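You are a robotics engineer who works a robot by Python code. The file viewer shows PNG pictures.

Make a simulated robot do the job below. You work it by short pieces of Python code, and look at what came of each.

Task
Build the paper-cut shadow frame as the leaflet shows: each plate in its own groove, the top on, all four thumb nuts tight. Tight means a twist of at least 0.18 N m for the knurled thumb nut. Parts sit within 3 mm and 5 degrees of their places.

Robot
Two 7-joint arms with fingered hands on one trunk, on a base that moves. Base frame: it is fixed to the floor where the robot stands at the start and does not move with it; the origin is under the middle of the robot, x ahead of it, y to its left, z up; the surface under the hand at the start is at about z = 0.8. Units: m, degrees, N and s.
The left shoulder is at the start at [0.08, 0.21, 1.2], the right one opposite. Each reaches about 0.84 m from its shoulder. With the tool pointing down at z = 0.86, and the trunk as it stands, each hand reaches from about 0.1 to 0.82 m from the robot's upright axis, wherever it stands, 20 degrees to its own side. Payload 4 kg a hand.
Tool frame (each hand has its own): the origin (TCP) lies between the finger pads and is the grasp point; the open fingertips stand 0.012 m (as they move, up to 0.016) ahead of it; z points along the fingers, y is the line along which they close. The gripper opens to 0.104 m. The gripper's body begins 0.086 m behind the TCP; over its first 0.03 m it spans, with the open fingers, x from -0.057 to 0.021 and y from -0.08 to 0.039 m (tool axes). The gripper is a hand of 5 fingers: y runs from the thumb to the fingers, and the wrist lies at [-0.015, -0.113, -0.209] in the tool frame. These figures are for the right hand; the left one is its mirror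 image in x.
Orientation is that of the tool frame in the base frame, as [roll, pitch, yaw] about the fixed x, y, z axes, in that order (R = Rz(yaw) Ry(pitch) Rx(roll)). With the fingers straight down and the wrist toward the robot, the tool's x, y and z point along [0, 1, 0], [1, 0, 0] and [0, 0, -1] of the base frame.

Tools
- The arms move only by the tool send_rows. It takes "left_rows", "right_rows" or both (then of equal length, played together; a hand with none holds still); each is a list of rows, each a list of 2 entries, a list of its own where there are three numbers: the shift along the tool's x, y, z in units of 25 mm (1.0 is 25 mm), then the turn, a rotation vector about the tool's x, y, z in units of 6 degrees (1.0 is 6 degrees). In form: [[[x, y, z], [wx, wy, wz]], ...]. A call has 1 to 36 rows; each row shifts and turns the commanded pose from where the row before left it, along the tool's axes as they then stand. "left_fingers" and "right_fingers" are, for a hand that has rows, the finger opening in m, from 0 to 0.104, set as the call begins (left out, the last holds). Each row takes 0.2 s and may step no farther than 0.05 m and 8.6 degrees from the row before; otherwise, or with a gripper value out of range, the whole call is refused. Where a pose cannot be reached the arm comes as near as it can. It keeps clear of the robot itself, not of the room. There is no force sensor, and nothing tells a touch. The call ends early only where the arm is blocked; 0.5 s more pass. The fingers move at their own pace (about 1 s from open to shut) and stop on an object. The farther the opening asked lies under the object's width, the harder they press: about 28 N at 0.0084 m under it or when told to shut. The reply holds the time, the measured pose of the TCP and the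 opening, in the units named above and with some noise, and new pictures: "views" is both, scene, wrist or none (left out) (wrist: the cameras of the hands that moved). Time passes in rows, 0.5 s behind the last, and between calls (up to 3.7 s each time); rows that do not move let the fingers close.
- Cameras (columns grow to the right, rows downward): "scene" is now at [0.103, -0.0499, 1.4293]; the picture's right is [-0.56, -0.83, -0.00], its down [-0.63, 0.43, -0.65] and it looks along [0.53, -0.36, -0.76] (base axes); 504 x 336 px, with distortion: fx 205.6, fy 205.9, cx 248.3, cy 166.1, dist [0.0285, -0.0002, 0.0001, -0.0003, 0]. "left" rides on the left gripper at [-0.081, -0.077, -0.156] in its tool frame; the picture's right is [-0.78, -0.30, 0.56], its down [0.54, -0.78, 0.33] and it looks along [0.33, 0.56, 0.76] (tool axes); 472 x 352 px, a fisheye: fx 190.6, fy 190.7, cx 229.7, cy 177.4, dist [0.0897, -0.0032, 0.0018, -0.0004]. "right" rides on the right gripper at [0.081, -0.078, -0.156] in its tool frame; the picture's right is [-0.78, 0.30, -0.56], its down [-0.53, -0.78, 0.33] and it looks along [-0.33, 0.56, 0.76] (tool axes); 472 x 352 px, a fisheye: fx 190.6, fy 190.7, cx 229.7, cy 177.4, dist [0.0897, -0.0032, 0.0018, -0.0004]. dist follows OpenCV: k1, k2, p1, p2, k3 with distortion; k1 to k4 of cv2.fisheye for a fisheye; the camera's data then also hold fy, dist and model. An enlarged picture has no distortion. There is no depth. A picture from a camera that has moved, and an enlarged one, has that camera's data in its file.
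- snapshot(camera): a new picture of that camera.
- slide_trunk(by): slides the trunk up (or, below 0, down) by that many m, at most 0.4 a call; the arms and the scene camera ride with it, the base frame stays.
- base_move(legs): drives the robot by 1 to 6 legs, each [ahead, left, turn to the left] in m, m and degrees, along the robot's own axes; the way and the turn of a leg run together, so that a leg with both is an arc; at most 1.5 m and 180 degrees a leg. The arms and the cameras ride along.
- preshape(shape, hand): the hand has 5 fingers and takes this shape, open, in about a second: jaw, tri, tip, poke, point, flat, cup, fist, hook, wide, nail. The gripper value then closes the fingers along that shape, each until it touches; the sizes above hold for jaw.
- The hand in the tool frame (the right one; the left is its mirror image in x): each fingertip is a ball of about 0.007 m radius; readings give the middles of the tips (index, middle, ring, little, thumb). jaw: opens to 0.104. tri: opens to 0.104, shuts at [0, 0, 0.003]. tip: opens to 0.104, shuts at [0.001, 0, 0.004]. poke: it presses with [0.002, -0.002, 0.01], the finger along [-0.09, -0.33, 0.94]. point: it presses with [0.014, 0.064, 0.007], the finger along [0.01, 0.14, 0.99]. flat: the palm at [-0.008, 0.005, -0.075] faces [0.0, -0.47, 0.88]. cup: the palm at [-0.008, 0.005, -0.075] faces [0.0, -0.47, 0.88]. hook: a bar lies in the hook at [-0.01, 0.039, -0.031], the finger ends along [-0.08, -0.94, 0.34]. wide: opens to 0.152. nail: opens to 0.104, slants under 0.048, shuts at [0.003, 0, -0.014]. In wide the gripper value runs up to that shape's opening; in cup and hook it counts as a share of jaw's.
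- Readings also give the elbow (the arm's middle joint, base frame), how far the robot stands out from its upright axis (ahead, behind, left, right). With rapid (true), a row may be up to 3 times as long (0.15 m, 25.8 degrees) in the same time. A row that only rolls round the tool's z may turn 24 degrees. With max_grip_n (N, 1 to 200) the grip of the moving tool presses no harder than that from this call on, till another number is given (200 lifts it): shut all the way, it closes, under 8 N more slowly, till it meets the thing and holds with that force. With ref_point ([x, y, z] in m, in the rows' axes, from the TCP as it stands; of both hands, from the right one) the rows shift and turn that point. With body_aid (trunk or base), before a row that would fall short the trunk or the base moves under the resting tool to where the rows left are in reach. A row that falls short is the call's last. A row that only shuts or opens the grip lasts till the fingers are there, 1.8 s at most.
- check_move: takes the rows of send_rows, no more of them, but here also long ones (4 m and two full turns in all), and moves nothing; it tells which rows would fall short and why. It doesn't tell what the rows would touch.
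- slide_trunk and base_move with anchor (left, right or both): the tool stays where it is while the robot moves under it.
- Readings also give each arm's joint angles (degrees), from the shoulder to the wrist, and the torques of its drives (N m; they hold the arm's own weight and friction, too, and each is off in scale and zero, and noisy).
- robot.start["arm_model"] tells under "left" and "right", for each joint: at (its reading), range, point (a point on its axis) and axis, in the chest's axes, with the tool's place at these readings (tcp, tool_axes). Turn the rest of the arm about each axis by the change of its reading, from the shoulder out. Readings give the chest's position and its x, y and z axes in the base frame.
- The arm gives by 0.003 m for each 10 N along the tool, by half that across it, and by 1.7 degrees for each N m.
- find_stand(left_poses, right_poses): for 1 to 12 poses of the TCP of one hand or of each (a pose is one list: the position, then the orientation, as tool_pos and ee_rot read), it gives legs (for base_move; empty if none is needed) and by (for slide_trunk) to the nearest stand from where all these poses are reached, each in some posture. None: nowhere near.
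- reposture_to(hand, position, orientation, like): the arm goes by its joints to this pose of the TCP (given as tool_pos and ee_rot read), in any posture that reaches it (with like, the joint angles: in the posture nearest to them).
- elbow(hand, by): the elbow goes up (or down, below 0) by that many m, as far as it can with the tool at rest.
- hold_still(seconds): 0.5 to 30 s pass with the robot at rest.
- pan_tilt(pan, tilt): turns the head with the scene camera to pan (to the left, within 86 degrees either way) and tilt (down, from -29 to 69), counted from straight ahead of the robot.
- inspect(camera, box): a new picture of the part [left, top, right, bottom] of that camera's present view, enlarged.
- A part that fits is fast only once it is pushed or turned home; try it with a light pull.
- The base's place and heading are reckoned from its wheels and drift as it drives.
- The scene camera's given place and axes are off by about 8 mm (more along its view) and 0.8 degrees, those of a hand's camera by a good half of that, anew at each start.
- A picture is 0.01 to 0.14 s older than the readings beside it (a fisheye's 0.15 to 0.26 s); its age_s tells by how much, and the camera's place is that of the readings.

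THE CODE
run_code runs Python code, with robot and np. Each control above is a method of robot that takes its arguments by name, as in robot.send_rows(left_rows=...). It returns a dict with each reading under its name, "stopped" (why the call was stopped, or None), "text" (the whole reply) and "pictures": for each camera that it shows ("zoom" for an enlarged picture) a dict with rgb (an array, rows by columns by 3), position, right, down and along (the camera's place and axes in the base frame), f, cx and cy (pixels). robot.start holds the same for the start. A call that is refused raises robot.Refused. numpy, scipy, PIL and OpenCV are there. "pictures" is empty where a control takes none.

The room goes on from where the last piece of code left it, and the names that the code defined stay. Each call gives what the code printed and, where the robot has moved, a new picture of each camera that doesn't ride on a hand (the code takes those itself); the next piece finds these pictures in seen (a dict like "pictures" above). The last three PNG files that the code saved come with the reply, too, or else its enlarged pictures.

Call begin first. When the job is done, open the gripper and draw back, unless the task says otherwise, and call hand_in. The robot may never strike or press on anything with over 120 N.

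Request:
begin()

```text
The code runs in /workdir/runs/start0.
time: 0.0
left_tool_pos: [0.5142, -0.011, 1.1413]
left_ee_rot: [-180.0, 0.0, 90.0]
left_gripper_width: 0.1037
left_shape: jaw
left_fingertips: [[-0.0059, 0.0581, 0.0032], [0.0117, 0.0594, 0.0044], [0.028, 0.0598, -0.0001], [0.043, 0.0574, -0.0193], [0.0, -0.0594, 0.0021]]
left_joint angles: [-43.9, 69.7, 15.4, 87.1, -38.4, -115.4, 4.8]
left_joint torques: [0.47, 13.56, -2.82, 2.76, -0.09, 0.93, -0.08]
left_elbow: [0.2727, 0.0148, 1.0775]
right_tool_pos: [0.4038, -0.4333, 1.1349]
right_ee_rot: [-179.9, -0.1, 90.0]
right_gripper_width: 0.1036
right_shape: jaw
right_fingertips: [[0.0058, 0.0588, 0.0028], [-0.0115, 0.0586, 0.004], [-0.0278, 0.0597, -0.0005], [-0.0432, 0.0568, -0.0193], [-0.0003, -0.0594, 0.0024]]
right_joint angles: [71.8, 69.0, -27.2, 102.0, 65.0, -115.4, 1.7]
right_joint torques: [-2.2, 10.39, 1.74, -0.01, -0.15, 0.84, -0.31]
right_elbow: [0.1527, -0.4733, 1.0759]
trunk travel left (down, up): [-0.575, 0.265]
robot x, y, heading: [0.0024, -0.0007, 0.1]
stands out: [0.591, 0.27, 0.299, 0.541]
chest position: [0.0028, -0.0018, 1.2003]
chest axes: [[1.0, 0.0, -0.0023], [0.0, 1.0, 0.0018], [0.0023, -0.0018, 1.0]]
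head pan, tilt: [-34.2, 49.6]
at 0 s; pictures: scene
```

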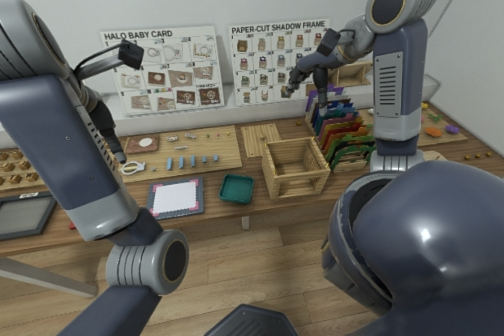

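```python
from PIL import Image
import cv2, json
def save(pic,name):
    Image.fromarray(pic['rgb']).save(name)
print(robot.start.keys())
print(robot.start['arm_model'])
r=robot.inspect(camera='scene',box=[224,12,336,110])
print(r['text']); p=r['pictures']['zoom']; print(p['rgb'].shape,{k:v for k,v in p.items() if k!='rgb'})
save(p,'a.png')
r=robot.inspect(camera='scene',box=[230,80,400,210]); save(r['pictures']['zoom'],'b.png')
```

```text
dict_keys(['stopped', 'text', 'time', 'left_tool_pos', 'left_ee_rot', 'left_gripper_width', 'left_shape', 'left_fingertips', 'left_joint angles', 'left_joint torques', 'left_elbow', 'right_tool_pos', 'right_ee_rot', 'right_gripper_width', 'right_shape', 'right_fingertips', 'right_joint angles', 'right_joint torques', 'right_elbow', 'trunk travel left (down, up)', 'robot x, y, heading', 'stands out', 'chest position', 'chest axes', 'head pan, tilt', 'pictures', 'arm_model'])
{'left': {'at': [-43.94, 69.7, 15.37, 87.05, -38.41, -115.42, 4.76], 'range': [[-107.0, 107.0], [-66.0, 124.0], [-147.0, 147.0], [2.0, 147.0], [-164.0, 164.0], [-115.0, 115.0], [-172.0, 172.0]], 'point': [[0.077, 0.2123, 0.0699], [0.0772, 0.2122, -0.0001], [0.1381, 0.1536, -0.0311], [0.2716, 0.0176, -0.1215], [0.3024, 0.0235, -0.0286], [0.3956, 0.0086, 0.1523], [0.438, 0.0085, 0.0965]], 'axis': [[-0.0023, 0.0018, 1.0], [-0.6939, -0.7201, -0.0003], [-0.6762, 0.6514, 0.3443], [-0.6034, -0.7577, 0.2486], [-0.457, 0.0731, -0.8865], [-0.0668, -0.9966, -0.0477], [-0.6049, 0.0025, 0.7963]], 'slides': [False, False, False, False, False, False, False], 'tcp': [0.5099, -0.007, -0.0565], 'tool_axes': [[0.0007, 1.0, -0.0026], [1.0, -0.0007, 0.0038], [0.0038, -0.0026, -1.0]]}, 'right': {'at': [71.8, 68.97, -27.2, 101.97, 65.03, -115.39, 1.72], 'range': [[-107.0, 107.0], [-66.0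, 124.0], [-147.0, 147.0], [2.0, 147.0], [-164.0, 164.0], [-115.0, 115.0], [-172.0, 172.0]], 'point': [[0.077, -0.2077, 0.0707], [0.0772, -0.2078, 0.0007], [0.1035, -0.2877, -0.0314], [0.1543, -0.4708, -0.1229], [0.1905, -0.4501, -0.0342], [0.2843, -0.4442, 0.1469], [0.3267, -0.4443, 0.0911]], 'axis': [[0.0023, -0.0018, -1.0], [-0.9499, -0.3124, -0.0016], [0.2924, -0.8873, -0.3565], [-0.7946, -0.4329, 0.4257], [0.4598, 0.0287, 0.8875], [0.0239, -0.9995, 0.0199], [0.6048, -0.0014, -0.7964]], 'slides': [False, False, False, False, False, False, False], 'tcp': [0.3986, -0.4296, -0.062], 'tool_axes': [[0.0, 1.0, -0.0018], [1.0, 0.0, 0.0038], [0.0038, -0.0018, -1.0]]}}
3.46 times; it has an f, cx and cy of its own
(332, 504, 3) {'position': array([ 0.103 , -0.0499,  1.4293]), 'right': array([-5.617e-01, -8.273e-01, -2.000e-04]), 'down': array([-0.6315,  0.4289, -0.646 ]), 'along': array([ 0.5345, -0.3627, -0.7634]), 'f': 711.7, 'cx': 143.0, 'cy': 524.3, 'age_s': 0.041}
at 0 s; pictures: a.png, b.png
```

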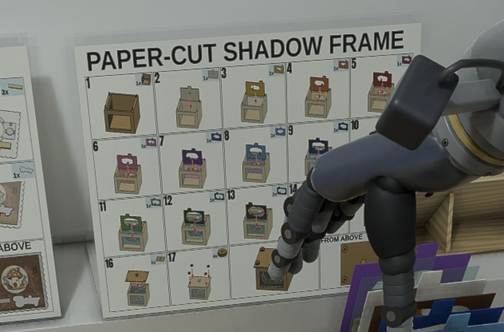

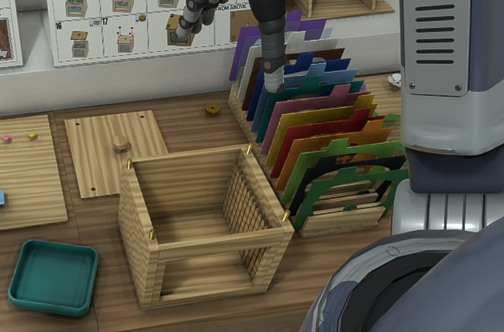

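```python
r=robot.snapshot(camera='right'); p=r['pictures']['right']; print({k:v for k,v in p.items() if k!='rgb'})
def up(pic,name,s=2):
    im=pic['rgb'] if isinstance(pic,dict) else pic
    Image.fromarray(cv2.resize(im,None,fx=s,fy=s,interpolation=cv2.INTER_CUBIC)).save(name)
up(p,'a.png')
r=robot.snapshot(camera='left'); p=r['pictures']['left']; up(p,'b.png')
r=robot.snapshot(camera='scene'); p=r['pictures']['scene']; up(p,'c.png',3);print({k:v for k,v in p.items() if k!='rgb'})
print(r['text'])
```

```text
{'position': array([ 0.327 , -0.352 ,  1.2891]), 'right': array([ 0.2973, -0.7763,  0.5559]), 'down': array([-0.7773, -0.5348, -0.3314]), 'along': array([ 0.5545, -0.3336, -0.7624]), 'f': 190.6, 'cx': 229.7, 'cy': 177.4, 'fy': 190.7, 'dist': array([ 0.0897, -0.0032,  0.0018, -0.0004]), 'model': 'fisheye', 'age_s': 0.235}
{'position': array([ 0.103 , -0.0499,  1.4293]), 'right': array([-5.617e-01, -8.273e-01, -2.000e-04]), 'down': array([-0.6315,  0.4289, -0.646 ]), 'along': array([ 0.5345, -0.3627, -0.7634]), 'f': 205.6, 'cx': 248.3, 'cy': 166.1, 'fy': 205.9, 'dist': array([ 0.0285, -0.0002,  0.0001, -0.0003,  0.    ]), 'model': 'radial', 'age_s': 0.041}
taken
at 0 s; pictures: a.png, b.png, c.png
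```

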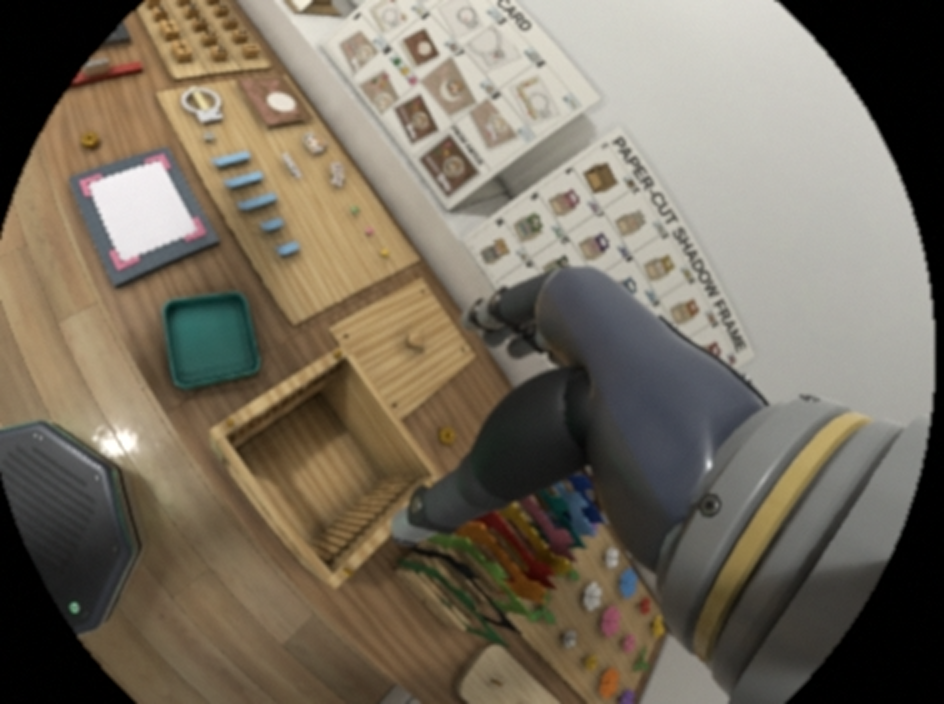

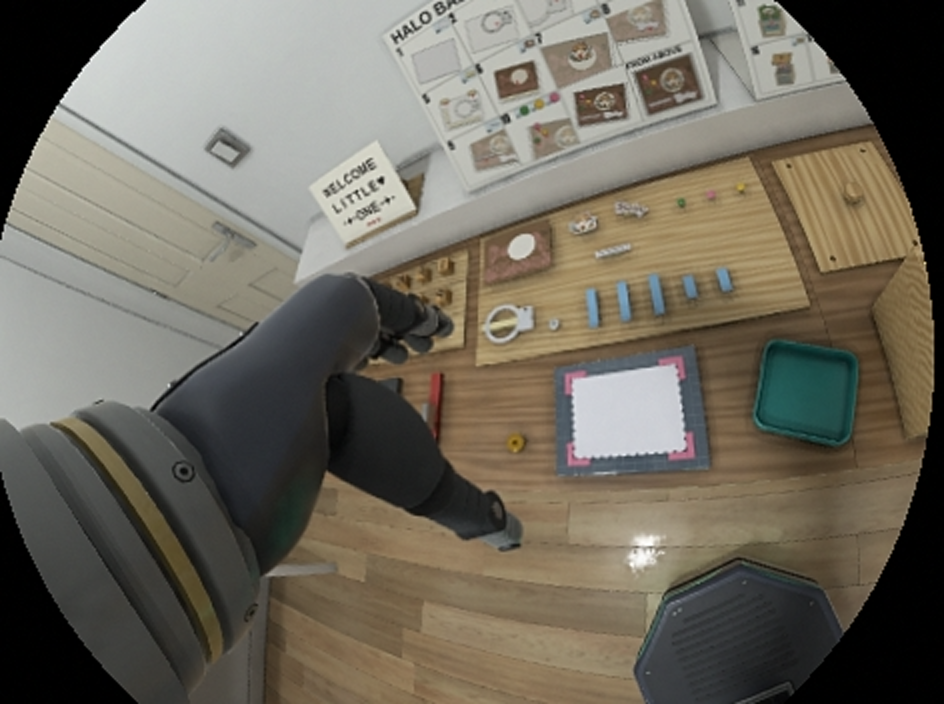

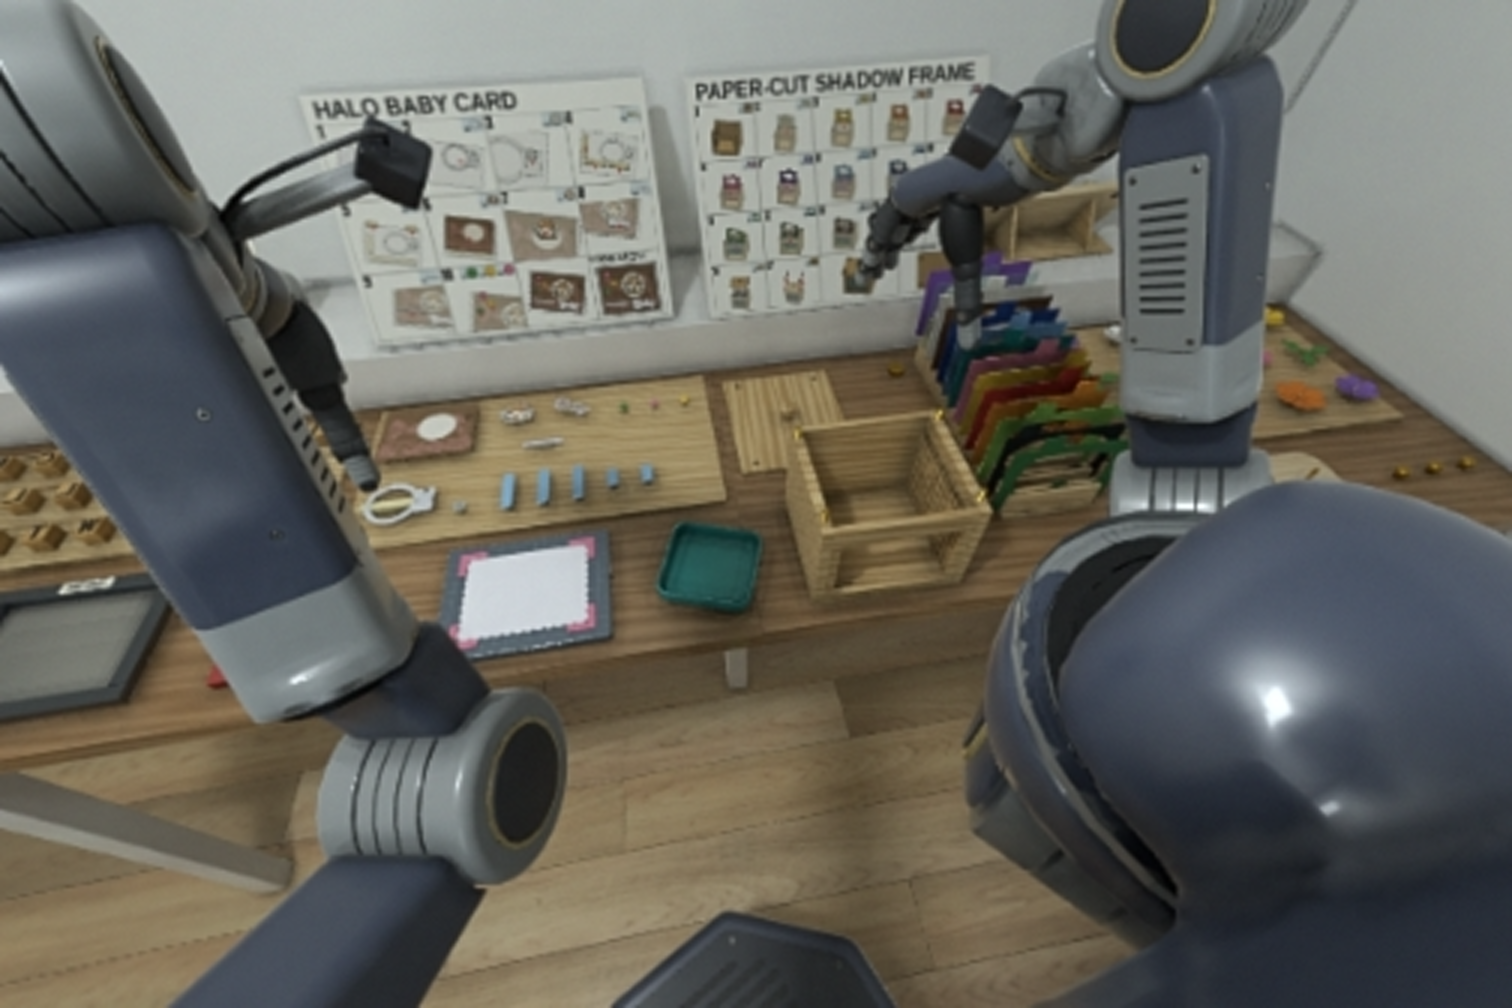

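```python
from scipy.spatial.transform import Rotation as Rot
np.set_printoptions(precision=4,suppress=True,linewidth=160)
def camR(p):
    R=np.array([p['right'],p['down'],p['along']]).T
    U,S,Vt=np.linalg.svd(R); return U@Vt
def Kof(p): return np.array([[p['f'],0,p['cx']],[0,p.get('fy',p['f']),p['cy']],[0,0,1.]])
def rayc(p,uv):
    uv=np.array(uv,float).reshape(-1,1,2)
    m=p.get('model')
    if m=='fisheye': n=cv2.fisheye.undistortPoints(uv,Kof(p),np.array(p['dist'],float))
    elif m=='radial': n=cv2.undistortPoints(uv,Kof(p),np.array(p['dist'],float))
    else: n=cv2.undistortPoints(uv,Kof(p),None)
    n=n.reshape(-1,2); d=np.c_[n,np.ones(len(n))]
    return d/np.linalg.norm(d,axis=1,keepdims=True)
def ray(p,uv):
    return rayc(p,uv)@camR(p).T
def onz(p,uv,z):
    d=ray(p,uv); o=np.array(p['position']); t=(z-o[2])/d[:,2]
    return (o+d*t[:,None]).squeeze()
def proj(p,P):
    P=np.array(P,float).reshape(-1,3); c=(P-p['position'])@camR(p)
    m=p.get('model')
    if m=='fisheye':
        r=np.hypot(c[:,0],c[:,1]); th=np.arctan2(r,c[:,2]); k=p['dist']
        td=th*(1+k[0]*th**2+k[1]*th**4+k[2]*th**6+k[3]*th**8); s=td/np.maximum(r,1e-12)
        return np.c_[p['f']*c[:,0]*s+p['cx'],p['fy']*c[:,1]*s+p['cy']].squeeze()
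    uv,_=cv2.projectPoints(c,np.zeros(3),np.zeros(3),Kof(p),np.array(p['dist'],float) if m=='radial' else None)
    return uv.reshape(-1,2).squeeze()
def tri(obs):
    A=np.zeros((3,3));b=np.zeros(3)
    for p,uv in obs:
        d=ray(p,uv)[0]; M=np.eye(3)-np.outer(d,d); A+=M; b+=M@p['position']
    X=np.linalg.solve(A,b)
    return X,[np.round(proj(p,X)-uv,1) for p,uv in obs]
s0=p
for n,uv in dict(edge1=(0,762),edge2=(960,600),back1=(380,405),back2=(900,348),boxFL=(812,594),boxFR=(960,582),nut=(896,371),n3=(1433,467),lid=(790,415),rackF=(1000,515),rackB=(918,365),tray=(710,570)).items():
    print(n,onz(s0,np.array(uv)/3,0.8))
r=robot.inspect(camera='scene',box=[430,120,504,180]); save(r['pictures']['zoom'],'a.png')
r=robot.inspect(camera='scene',box=[235,105,320,165]); save(r['pictures']['zoom'],'b.png')
r=robot.inspect(camera='left',box=[220,190,300,250]); save(r['pictures']['zoom'],'c.png')
```

```text
edge1 [0.6703 0.4218 0.8   ]
edge2 [ 0.2737 -0.4696  0.8   ]
back1 [1.0069 0.0042 0.8   ]
back2 [ 0.6702 -0.7491  0.8   ]
boxFL [ 0.3769 -0.3314  0.8   ]
boxFR [ 0.291  -0.4881  0.8   ]
nut [ 0.6289 -0.7015  0.8   ]
n3 [ 0.0672 -1.1489  0.8   ]
lid [ 0.6413 -0.4974  0.8   ]
rackF [ 0.3337 -0.6075  0.8   ]
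rackB [ 0.6202 -0.7416  0.8   ]
tray [ 0.4731 -0.2497  0.8   ]
at 0 s; pictures: a.png, b.png, c.png
```

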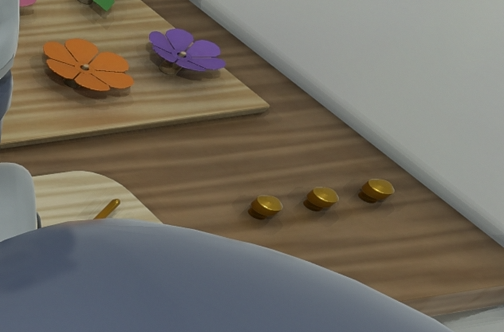

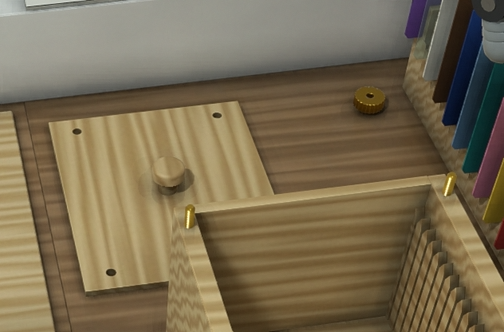

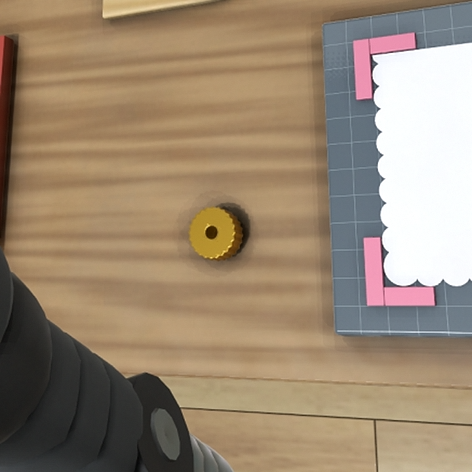

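```python
r=robot.pan_tilt(pan=20,tilt=45); pL=r['pictures']['scene']; up(pL,'a.png',3)
r=robot.pan_tilt(pan=-75,tilt=45); pR=r['pictures']['scene']; up(pR,'b.png',3)
print(r['text'])
```

```text
time: 3.7
left_tool_pos: [0.5143, -0.0111, 1.141]
left_ee_rot: [-179.9, 0.0, 90.0]
left_gripper_width: 0.1037
left_shape: jaw
left_fingertips: [[-0.0059, 0.0581, 0.0032], [0.0117, 0.0594, 0.0044], [0.028, 0.0598, -0.0001], [0.043, 0.0574, -0.0193], [0.0, -0.0594, 0.0021]]
left_joint angles: [-43.9, 69.7, 15.4, 87.0, -38.4, -115.4, 4.8]
left_joint torques: [0.58, 14.12, -2.09, 3.08, -0.1, 0.96, -0.1]
left_elbow: [0.2727, 0.0148, 1.0775]
right_tool_pos: [0.4039, -0.4334, 1.135]
right_ee_rot: [-179.9, -0.2, 90.0]
right_gripper_width: 0.1036
right_shape: jaw
right_fingertips: [[0.0058, 0.0588, 0.0028], [-0.0115, 0.0586, 0.004], [-0.0278, 0.0597, -0.0005], [-0.0432, 0.0568, -0.0193], [-0.0003, -0.0594, 0.0024]]
right_joint angles: [71.8, 69.0, -27.2, 101.9, 65.0, -115.4, 1.7]
right_joint torques: [-2.11, 10.55, 1.66, -0.03, -0.14, 0.82, -0.34]
right_elbow: [0.1527, -0.4733, 1.0759]
trunk travel left (down, up): [-0.575, 0.265]
robot x, y, heading: [0.0024, -0.0007, 0.1]
stands out: [0.591, 0.27, 0.299, 0.541]
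chest position: [0.0028, -0.0018, 1.2003]
chest axes: [[1.0, 0.0, -0.0023], [0.0, 1.0, 0.0018], [0.0023, -0.0018, 1.0]]
head pan, tilt: [-74.9, 45.0]
at 4 s; pictures: scene, a.png, b.png
```

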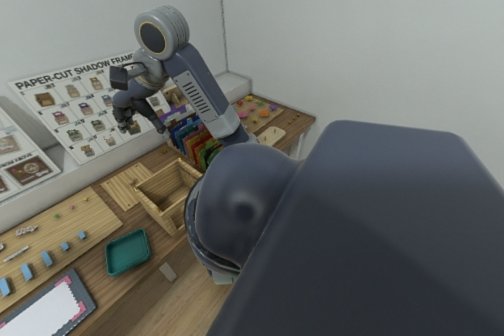

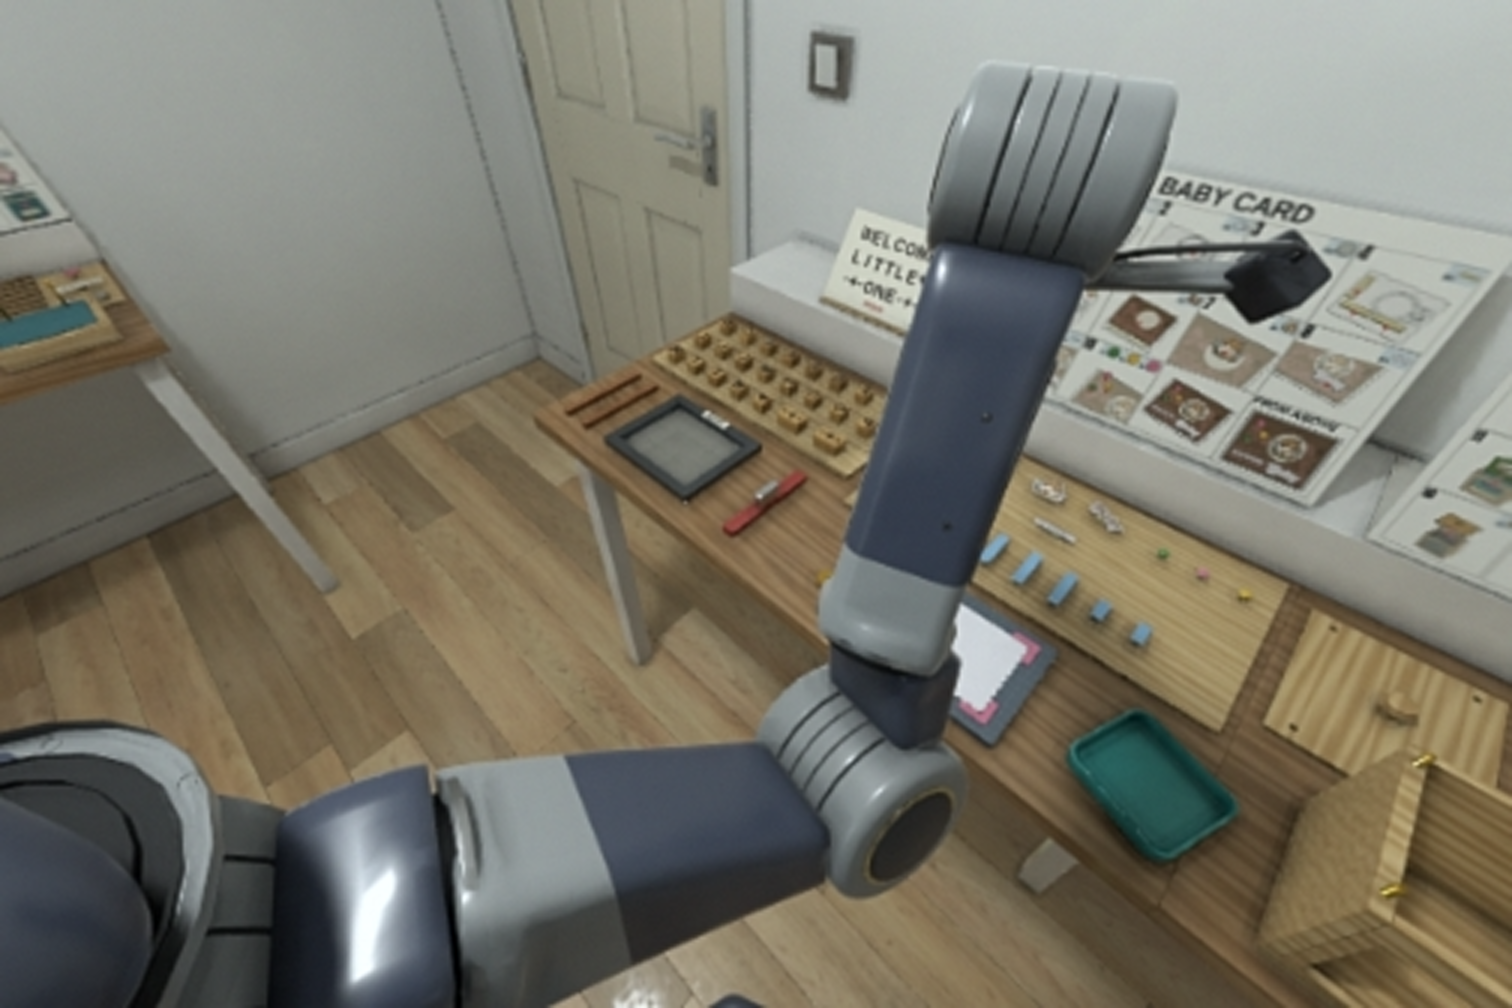

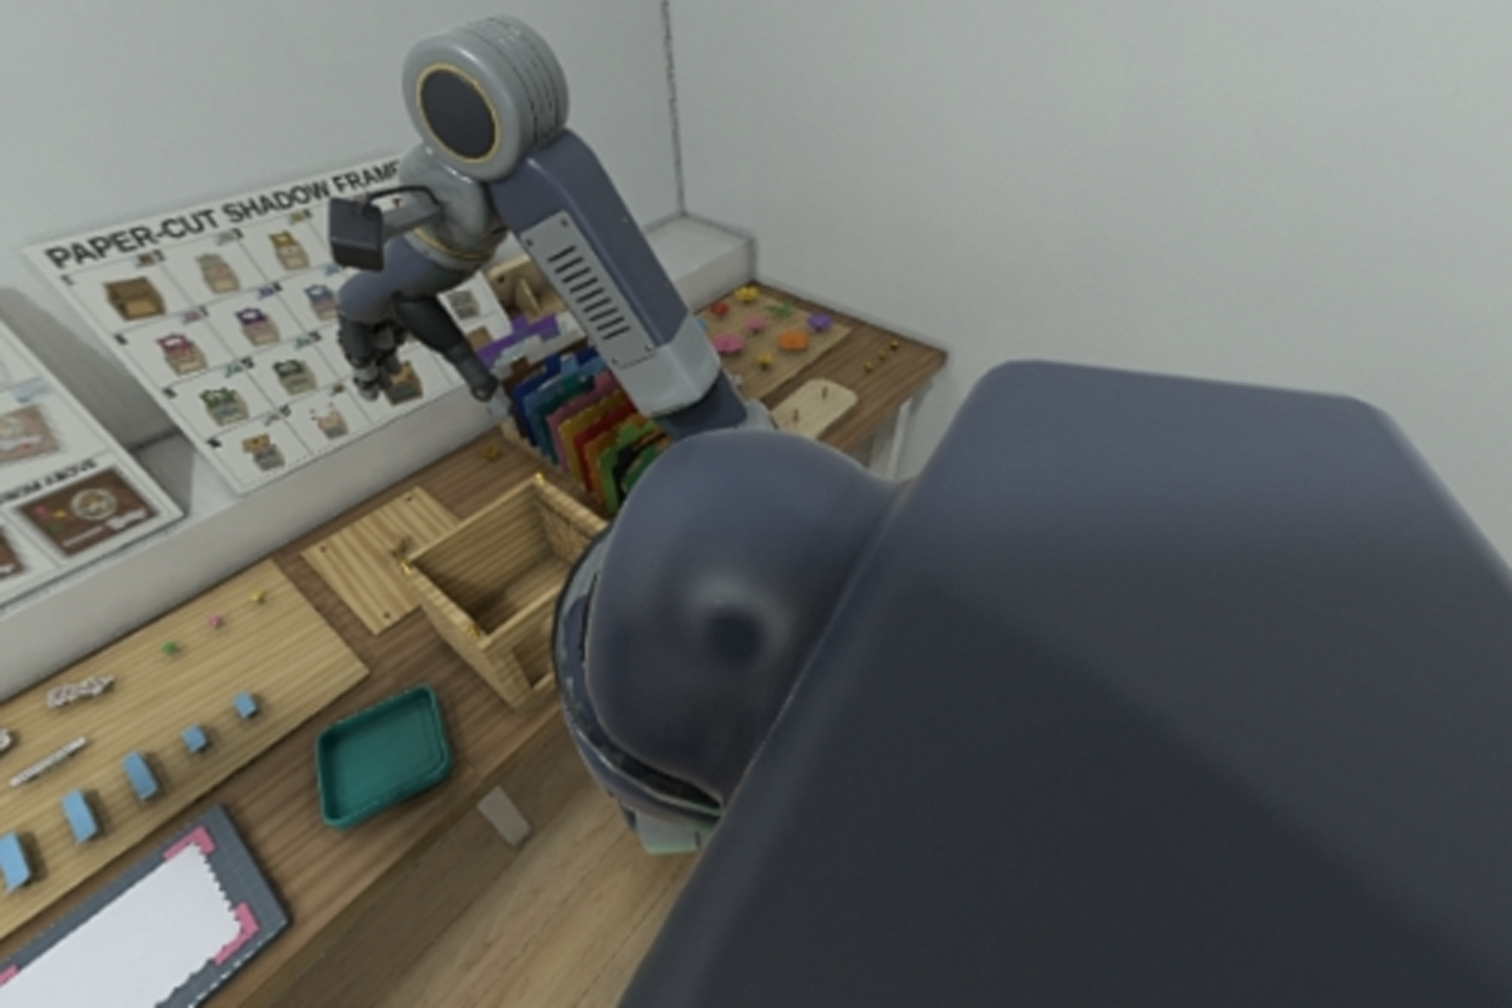

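```python
r=robot.base_move(legs=[[0,0,-24],[0.06,-0.22,0]])
print(r['text'])
r=robot.pan_tilt(pan=0,tilt=45); p=r['pictures']['scene']; up(p,'a.png',3)
```

```text
time: 7.3
left_tool_pos: [0.4364, -0.4444, 1.1404]
left_ee_rot: [-179.8, -0.3, 66.4]
left_gripper_width: 0.1037
left_shape: jaw
left_fingertips: [[-0.0059, 0.0581, 0.0032], [0.0117, 0.0594, 0.0044], [0.028, 0.0598, -0.0001], [0.043, 0.0574, -0.0193], [0.0, -0.0594, 0.0021]]
left_joint angles: [-44.0, 69.7, 15.3, 86.9, -38.4, -115.4, 4.8]
left_joint torques: [1.36, 13.78, -2.34, 2.77, -0.13, 0.92, -0.21]
left_elbow: [0.2255, -0.3225, 1.0769]
right_tool_pos: [0.1644, -0.7874, 1.134]
right_ee_rot: [-180.0, -0.3, 66.4]
right_gripper_width: 0.1036
right_shape: jaw
right_fingertips: [[0.0058, 0.0588, 0.0028], [-0.0115, 0.0586, 0.004], [-0.0278, 0.0597, -0.0005], [-0.0432, 0.0568, -0.0193], [-0.0003, -0.0594, 0.0024]]
right_joint angles: [71.8, 69.0, -27.2, 101.8, 65.0, -115.4, 1.7]
right_joint torques: [-2.63, 10.76, 2.05, 0.31, -0.02, 0.73, -0.29]
right_elbow: [-0.0776, -0.7244, 1.0739]
trunk travel left (down, up): [-0.575, 0.265]
robot x, y, heading: [-0.0291, -0.222, -23.4]
stands out: [0.592, 0.27, 0.298, 0.542]
chest position: [-0.0304, -0.2312, 1.199]
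chest axes: [[0.9167, -0.3996, -0.0025], [0.3996, 0.9167, 0.0029], [0.0012, -0.0037, 1.0]]
head pan, tilt: [-74.9, 45.0]
at 9 s; pictures: scene, a.png
```

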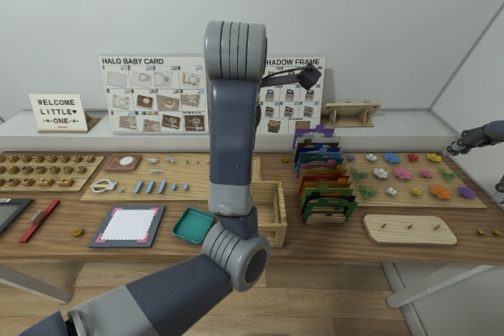

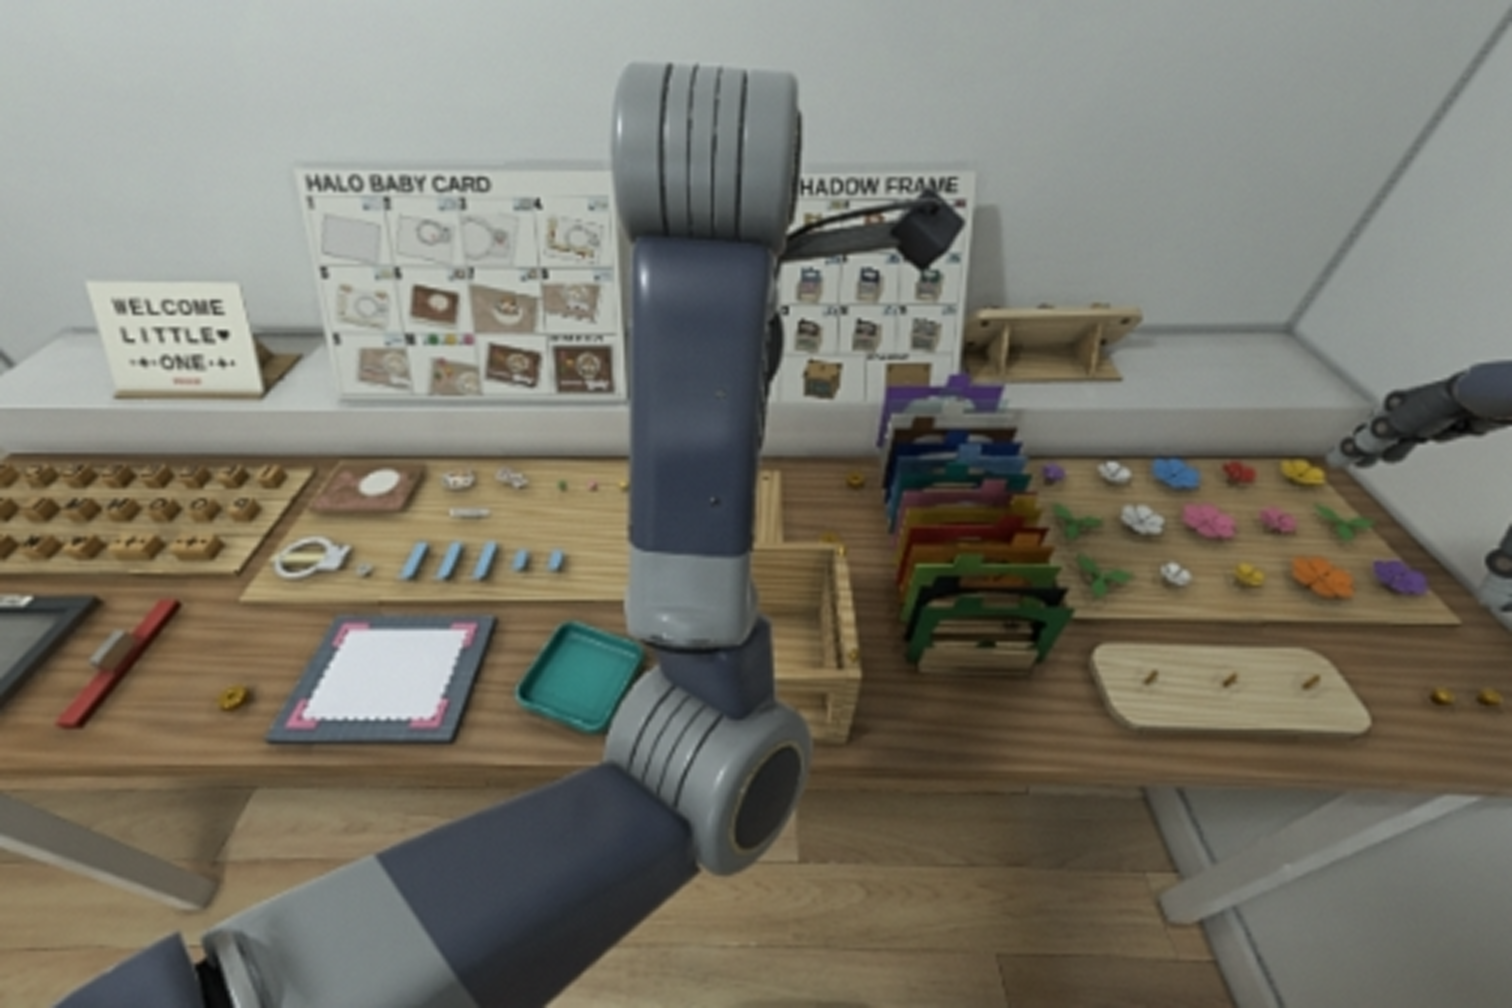

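```python
H=np.radians(-23.6)
BR=np.array([[np.cos(H),-np.sin(H),0],[np.sin(H),np.cos(H),0],[0,0,1]])  # bench->base
def W(p): return np.array(p,float)@BR.T
def B(p): return np.array(p,float)@BR
last={'r':r}
def upd(r):
    if 'right_tool_pos' in r: last['r']=r
    return r
def pose(h,r=None):
    r=r or last['r']
    return np.array(r[h+'_tool_pos'],float),Rot.from_euler('xyz',r[h+'_ee_rot'],degrees=True).as_matrix()
RD=np.array([[0,1,0],[1,0,0],[0,0,-1.]]).T
def Rz(a): return Rot.from_euler('z',a,degrees=True).as_matrix()
def Ry(a): return Rot.from_euler('y',a,degrees=True).as_matrix()
def Rx(a): return Rot.from_euler('x',a,degrees=True).as_matrix()
def Rb(yaw=0,pitch=0,roll=0):
    # tool down in bench frame; yaw about z; pitch>0 tips fingers forward (+u)
    return BR@Rz(yaw)@Ry(-pitch)@Rx(roll)@RD
def mkrows(p0,R0,p1,R1,step=0.03,astep=7,n=None):
    rv=Rot.from_matrix(R0.T@R1).as_rotvec()
    if n is None: n=max(1,int(np.ceil(max(np.linalg.norm(p1-p0)/step,np.degrees(np.linalg.norm(rv))/astep))))
    rows=[];R=R0.copy();d=(p1-p0)/n
    for i in range(n):
        rows.append([list(map(float,R.T@d/0.025)),list(map(float,np.degrees(rv)/n/6))])
        R=R@Rot.from_rotvec(rv/n).as_matrix()
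    return rows
def show(h,r=None):
    r=r or last['r'];p,R=pose(h,r)
    e=Rot.from_matrix(BR.T@R@RD.T).as_euler('xyz',degrees=True)
    print(h,'t=%.0f'%r['time'],'bench',B(p),'roll,pitch,yaw',np.round([e[0],-e[1],e[2]],1),'w',r[h+'_gripper_width'],'q',r[h+'_joint angles'],'elb',np.round(B(r[h+'_elbow']),3),'stop',r['stopped'])
def send(h,rows,f=None,**kw):
    for i in range(0,len(rows),36):
        a={h+'_rows':rows[i:i+36]}
        if f is not None: a[h+'_fingers']=f
        r=upd(robot.send_rows(**a,**kw))
        if r['stopped']: print('STOPPED',r['stopped']); break
    return r
def go(h,pb,R=None,f=None,step=0.03,astep=7,quiet=False,**kw):
    p0,R0=pose(h)
    if R is None: R=R0
    r=send(h,mkrows(p0,R0,W(pb),R,step,astep),f,**kw)
    if not quiet: show(h)
    return r
def chk(h,pb,R=None):
    p0,R0=pose(h)
    if R is None: R=R0
    rows=mkrows(p0,R0,W(pb),R,0.04,8)
    print(robot.check_move(**{h+'_rows':rows})['text'])
show('left');show('right'); print(B([-0.0291,-0.222,0]))
chk('left',[0.45,0.15,1.12],Rb(0))
```

```text
left t=9 bench [ 0.5767 -0.2309  1.1406] roll,pitch,yaw [ 0.2 -0.2  0. ] w 0.1037 q [-43.9, 69.7, 15.3, 87.0, -38.4, -115.5, 4.8] elb [ 0.336 -0.205  1.077] stop None
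right t=9 bench [ 0.4654 -0.6541  1.1345] roll,pitch,yaw [ 0.2 -0.1  0.1] w 0.1036 q [71.8, 69.0, -27.2, 101.8, 65.0, -115.4, 1.6] elb [ 0.219 -0.695  1.074] stop None
[ 0.0622 -0.2151  0.    ]
every row is in reach
left fingertips at the last pose, as now bent (base frame): [[0.523, -0.071, 1.117], [0.53, -0.056, 1.116], [0.538, -0.041, 1.12], [0.541, -0.026, 1.139], [0.418, -0.018, 1.118]]
at 9 s; pictures: scene
```

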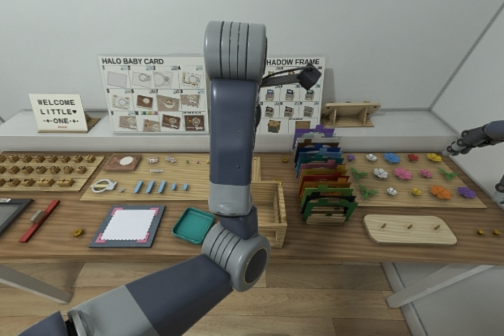

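```python
r=go('left',[0.47,0.2,1.12],Rb(0))
p=robot.snapshot(camera='scene')['pictures']['scene']; up(p,'a.png',3)
def zoom(cam,box):
    return robot.inspect(camera=cam,box=[float(x) for x in box])['pictures']['zoom']
z=zoom('scene',[212,50,332,140]); up(z,'b.png',2)
```

```text
left t=13 bench [0.4698 0.201  1.1187] roll,pitch,yaw [ 0.2 -0.2  0. ] w 0.1037 q [-8.9, 108.0, 75.1, 104.6, -73.8, -103.2, -92.3] elb [ 0.422 -0.073  1.288] stop None
at 13 s; pictures: scene, a.png, b.png
```

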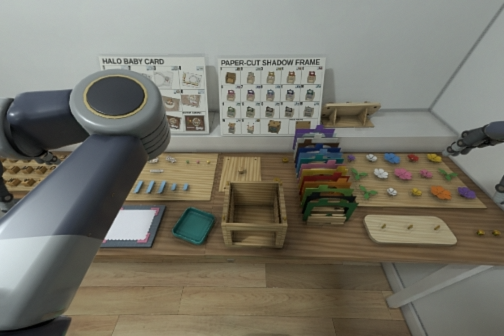

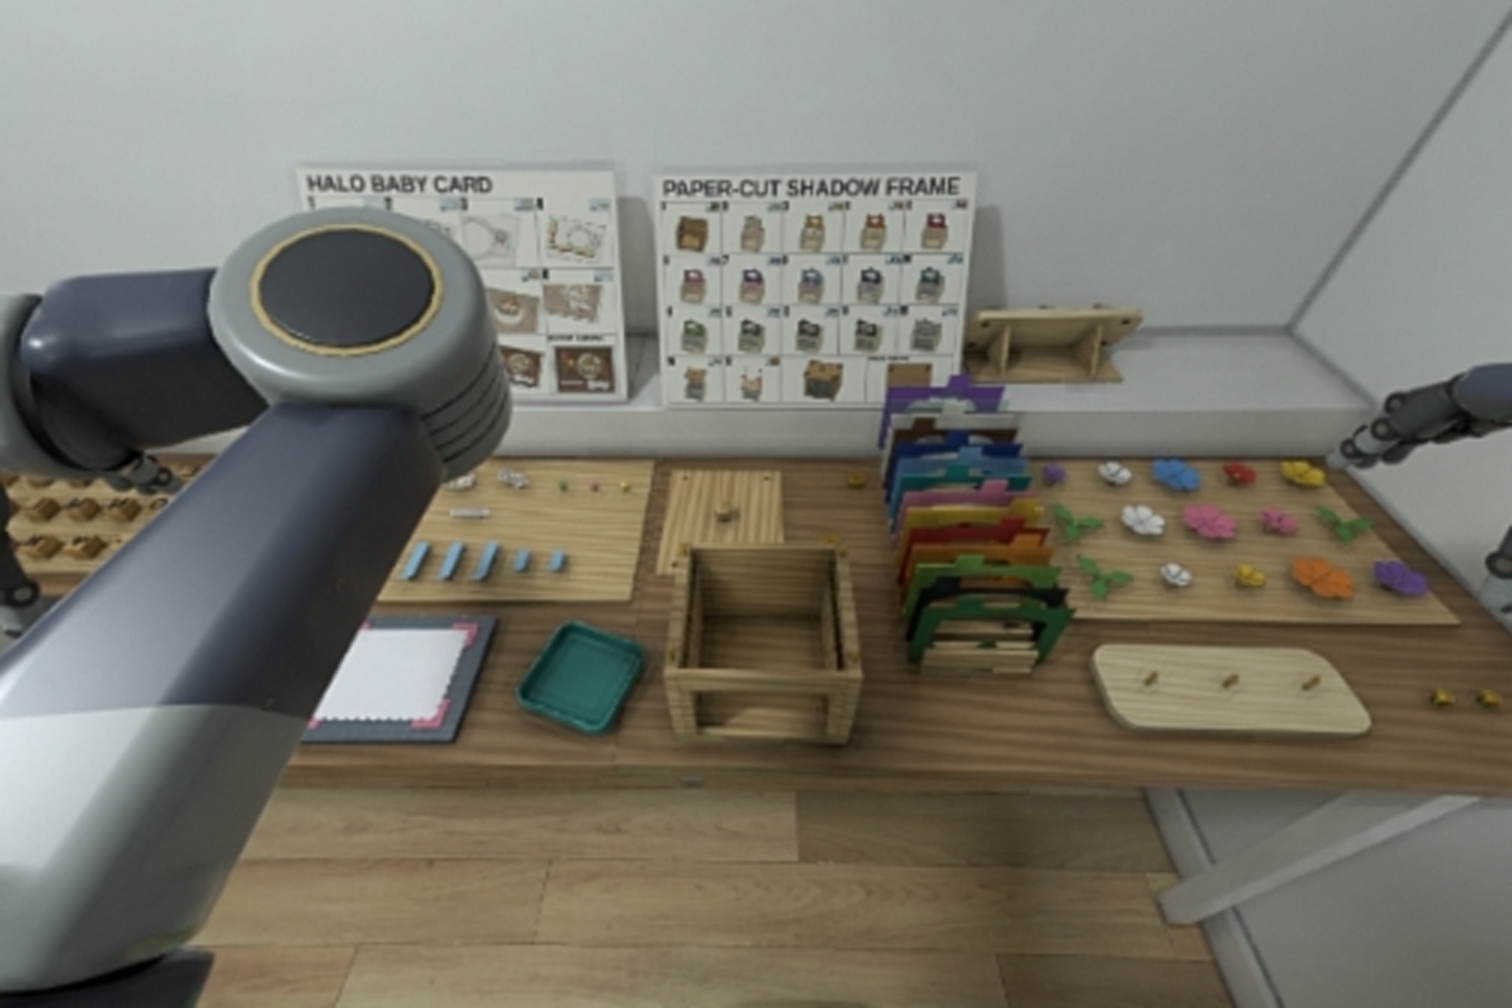

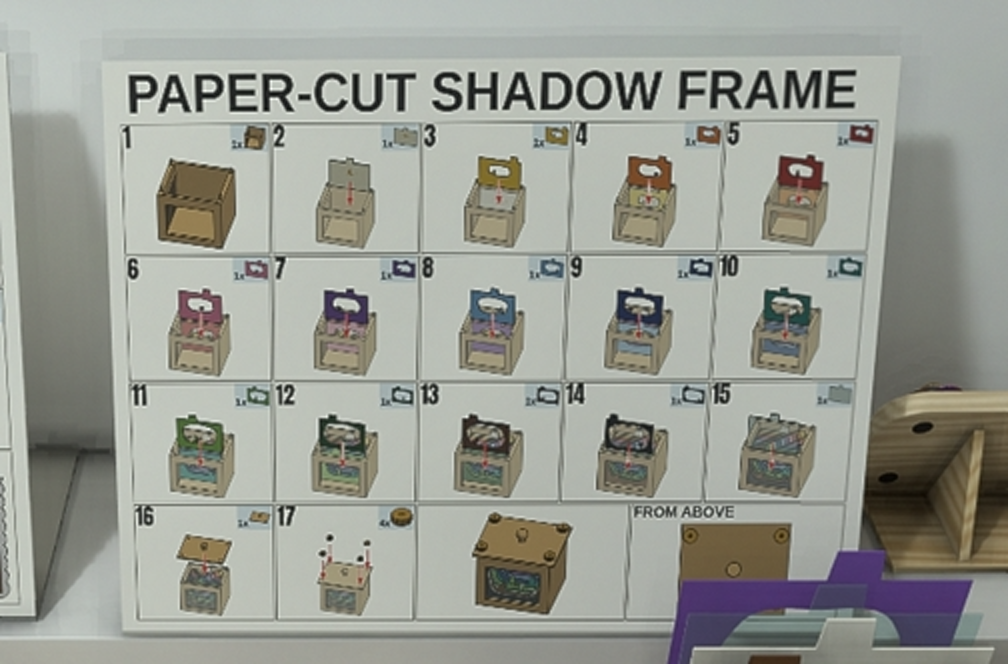

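```python
z=zoom('scene',[280,118,376,182]); up(z,'a.png',2.5)
z=zoom('scene',[280,168,376,232]); up(z,'b.png',2.5)
z=zoom('scene',[205,172,310,252]); up(z,'c.png',2.5)
```

```text
at 13 s; pictures: a.png, b.png, c.png
```

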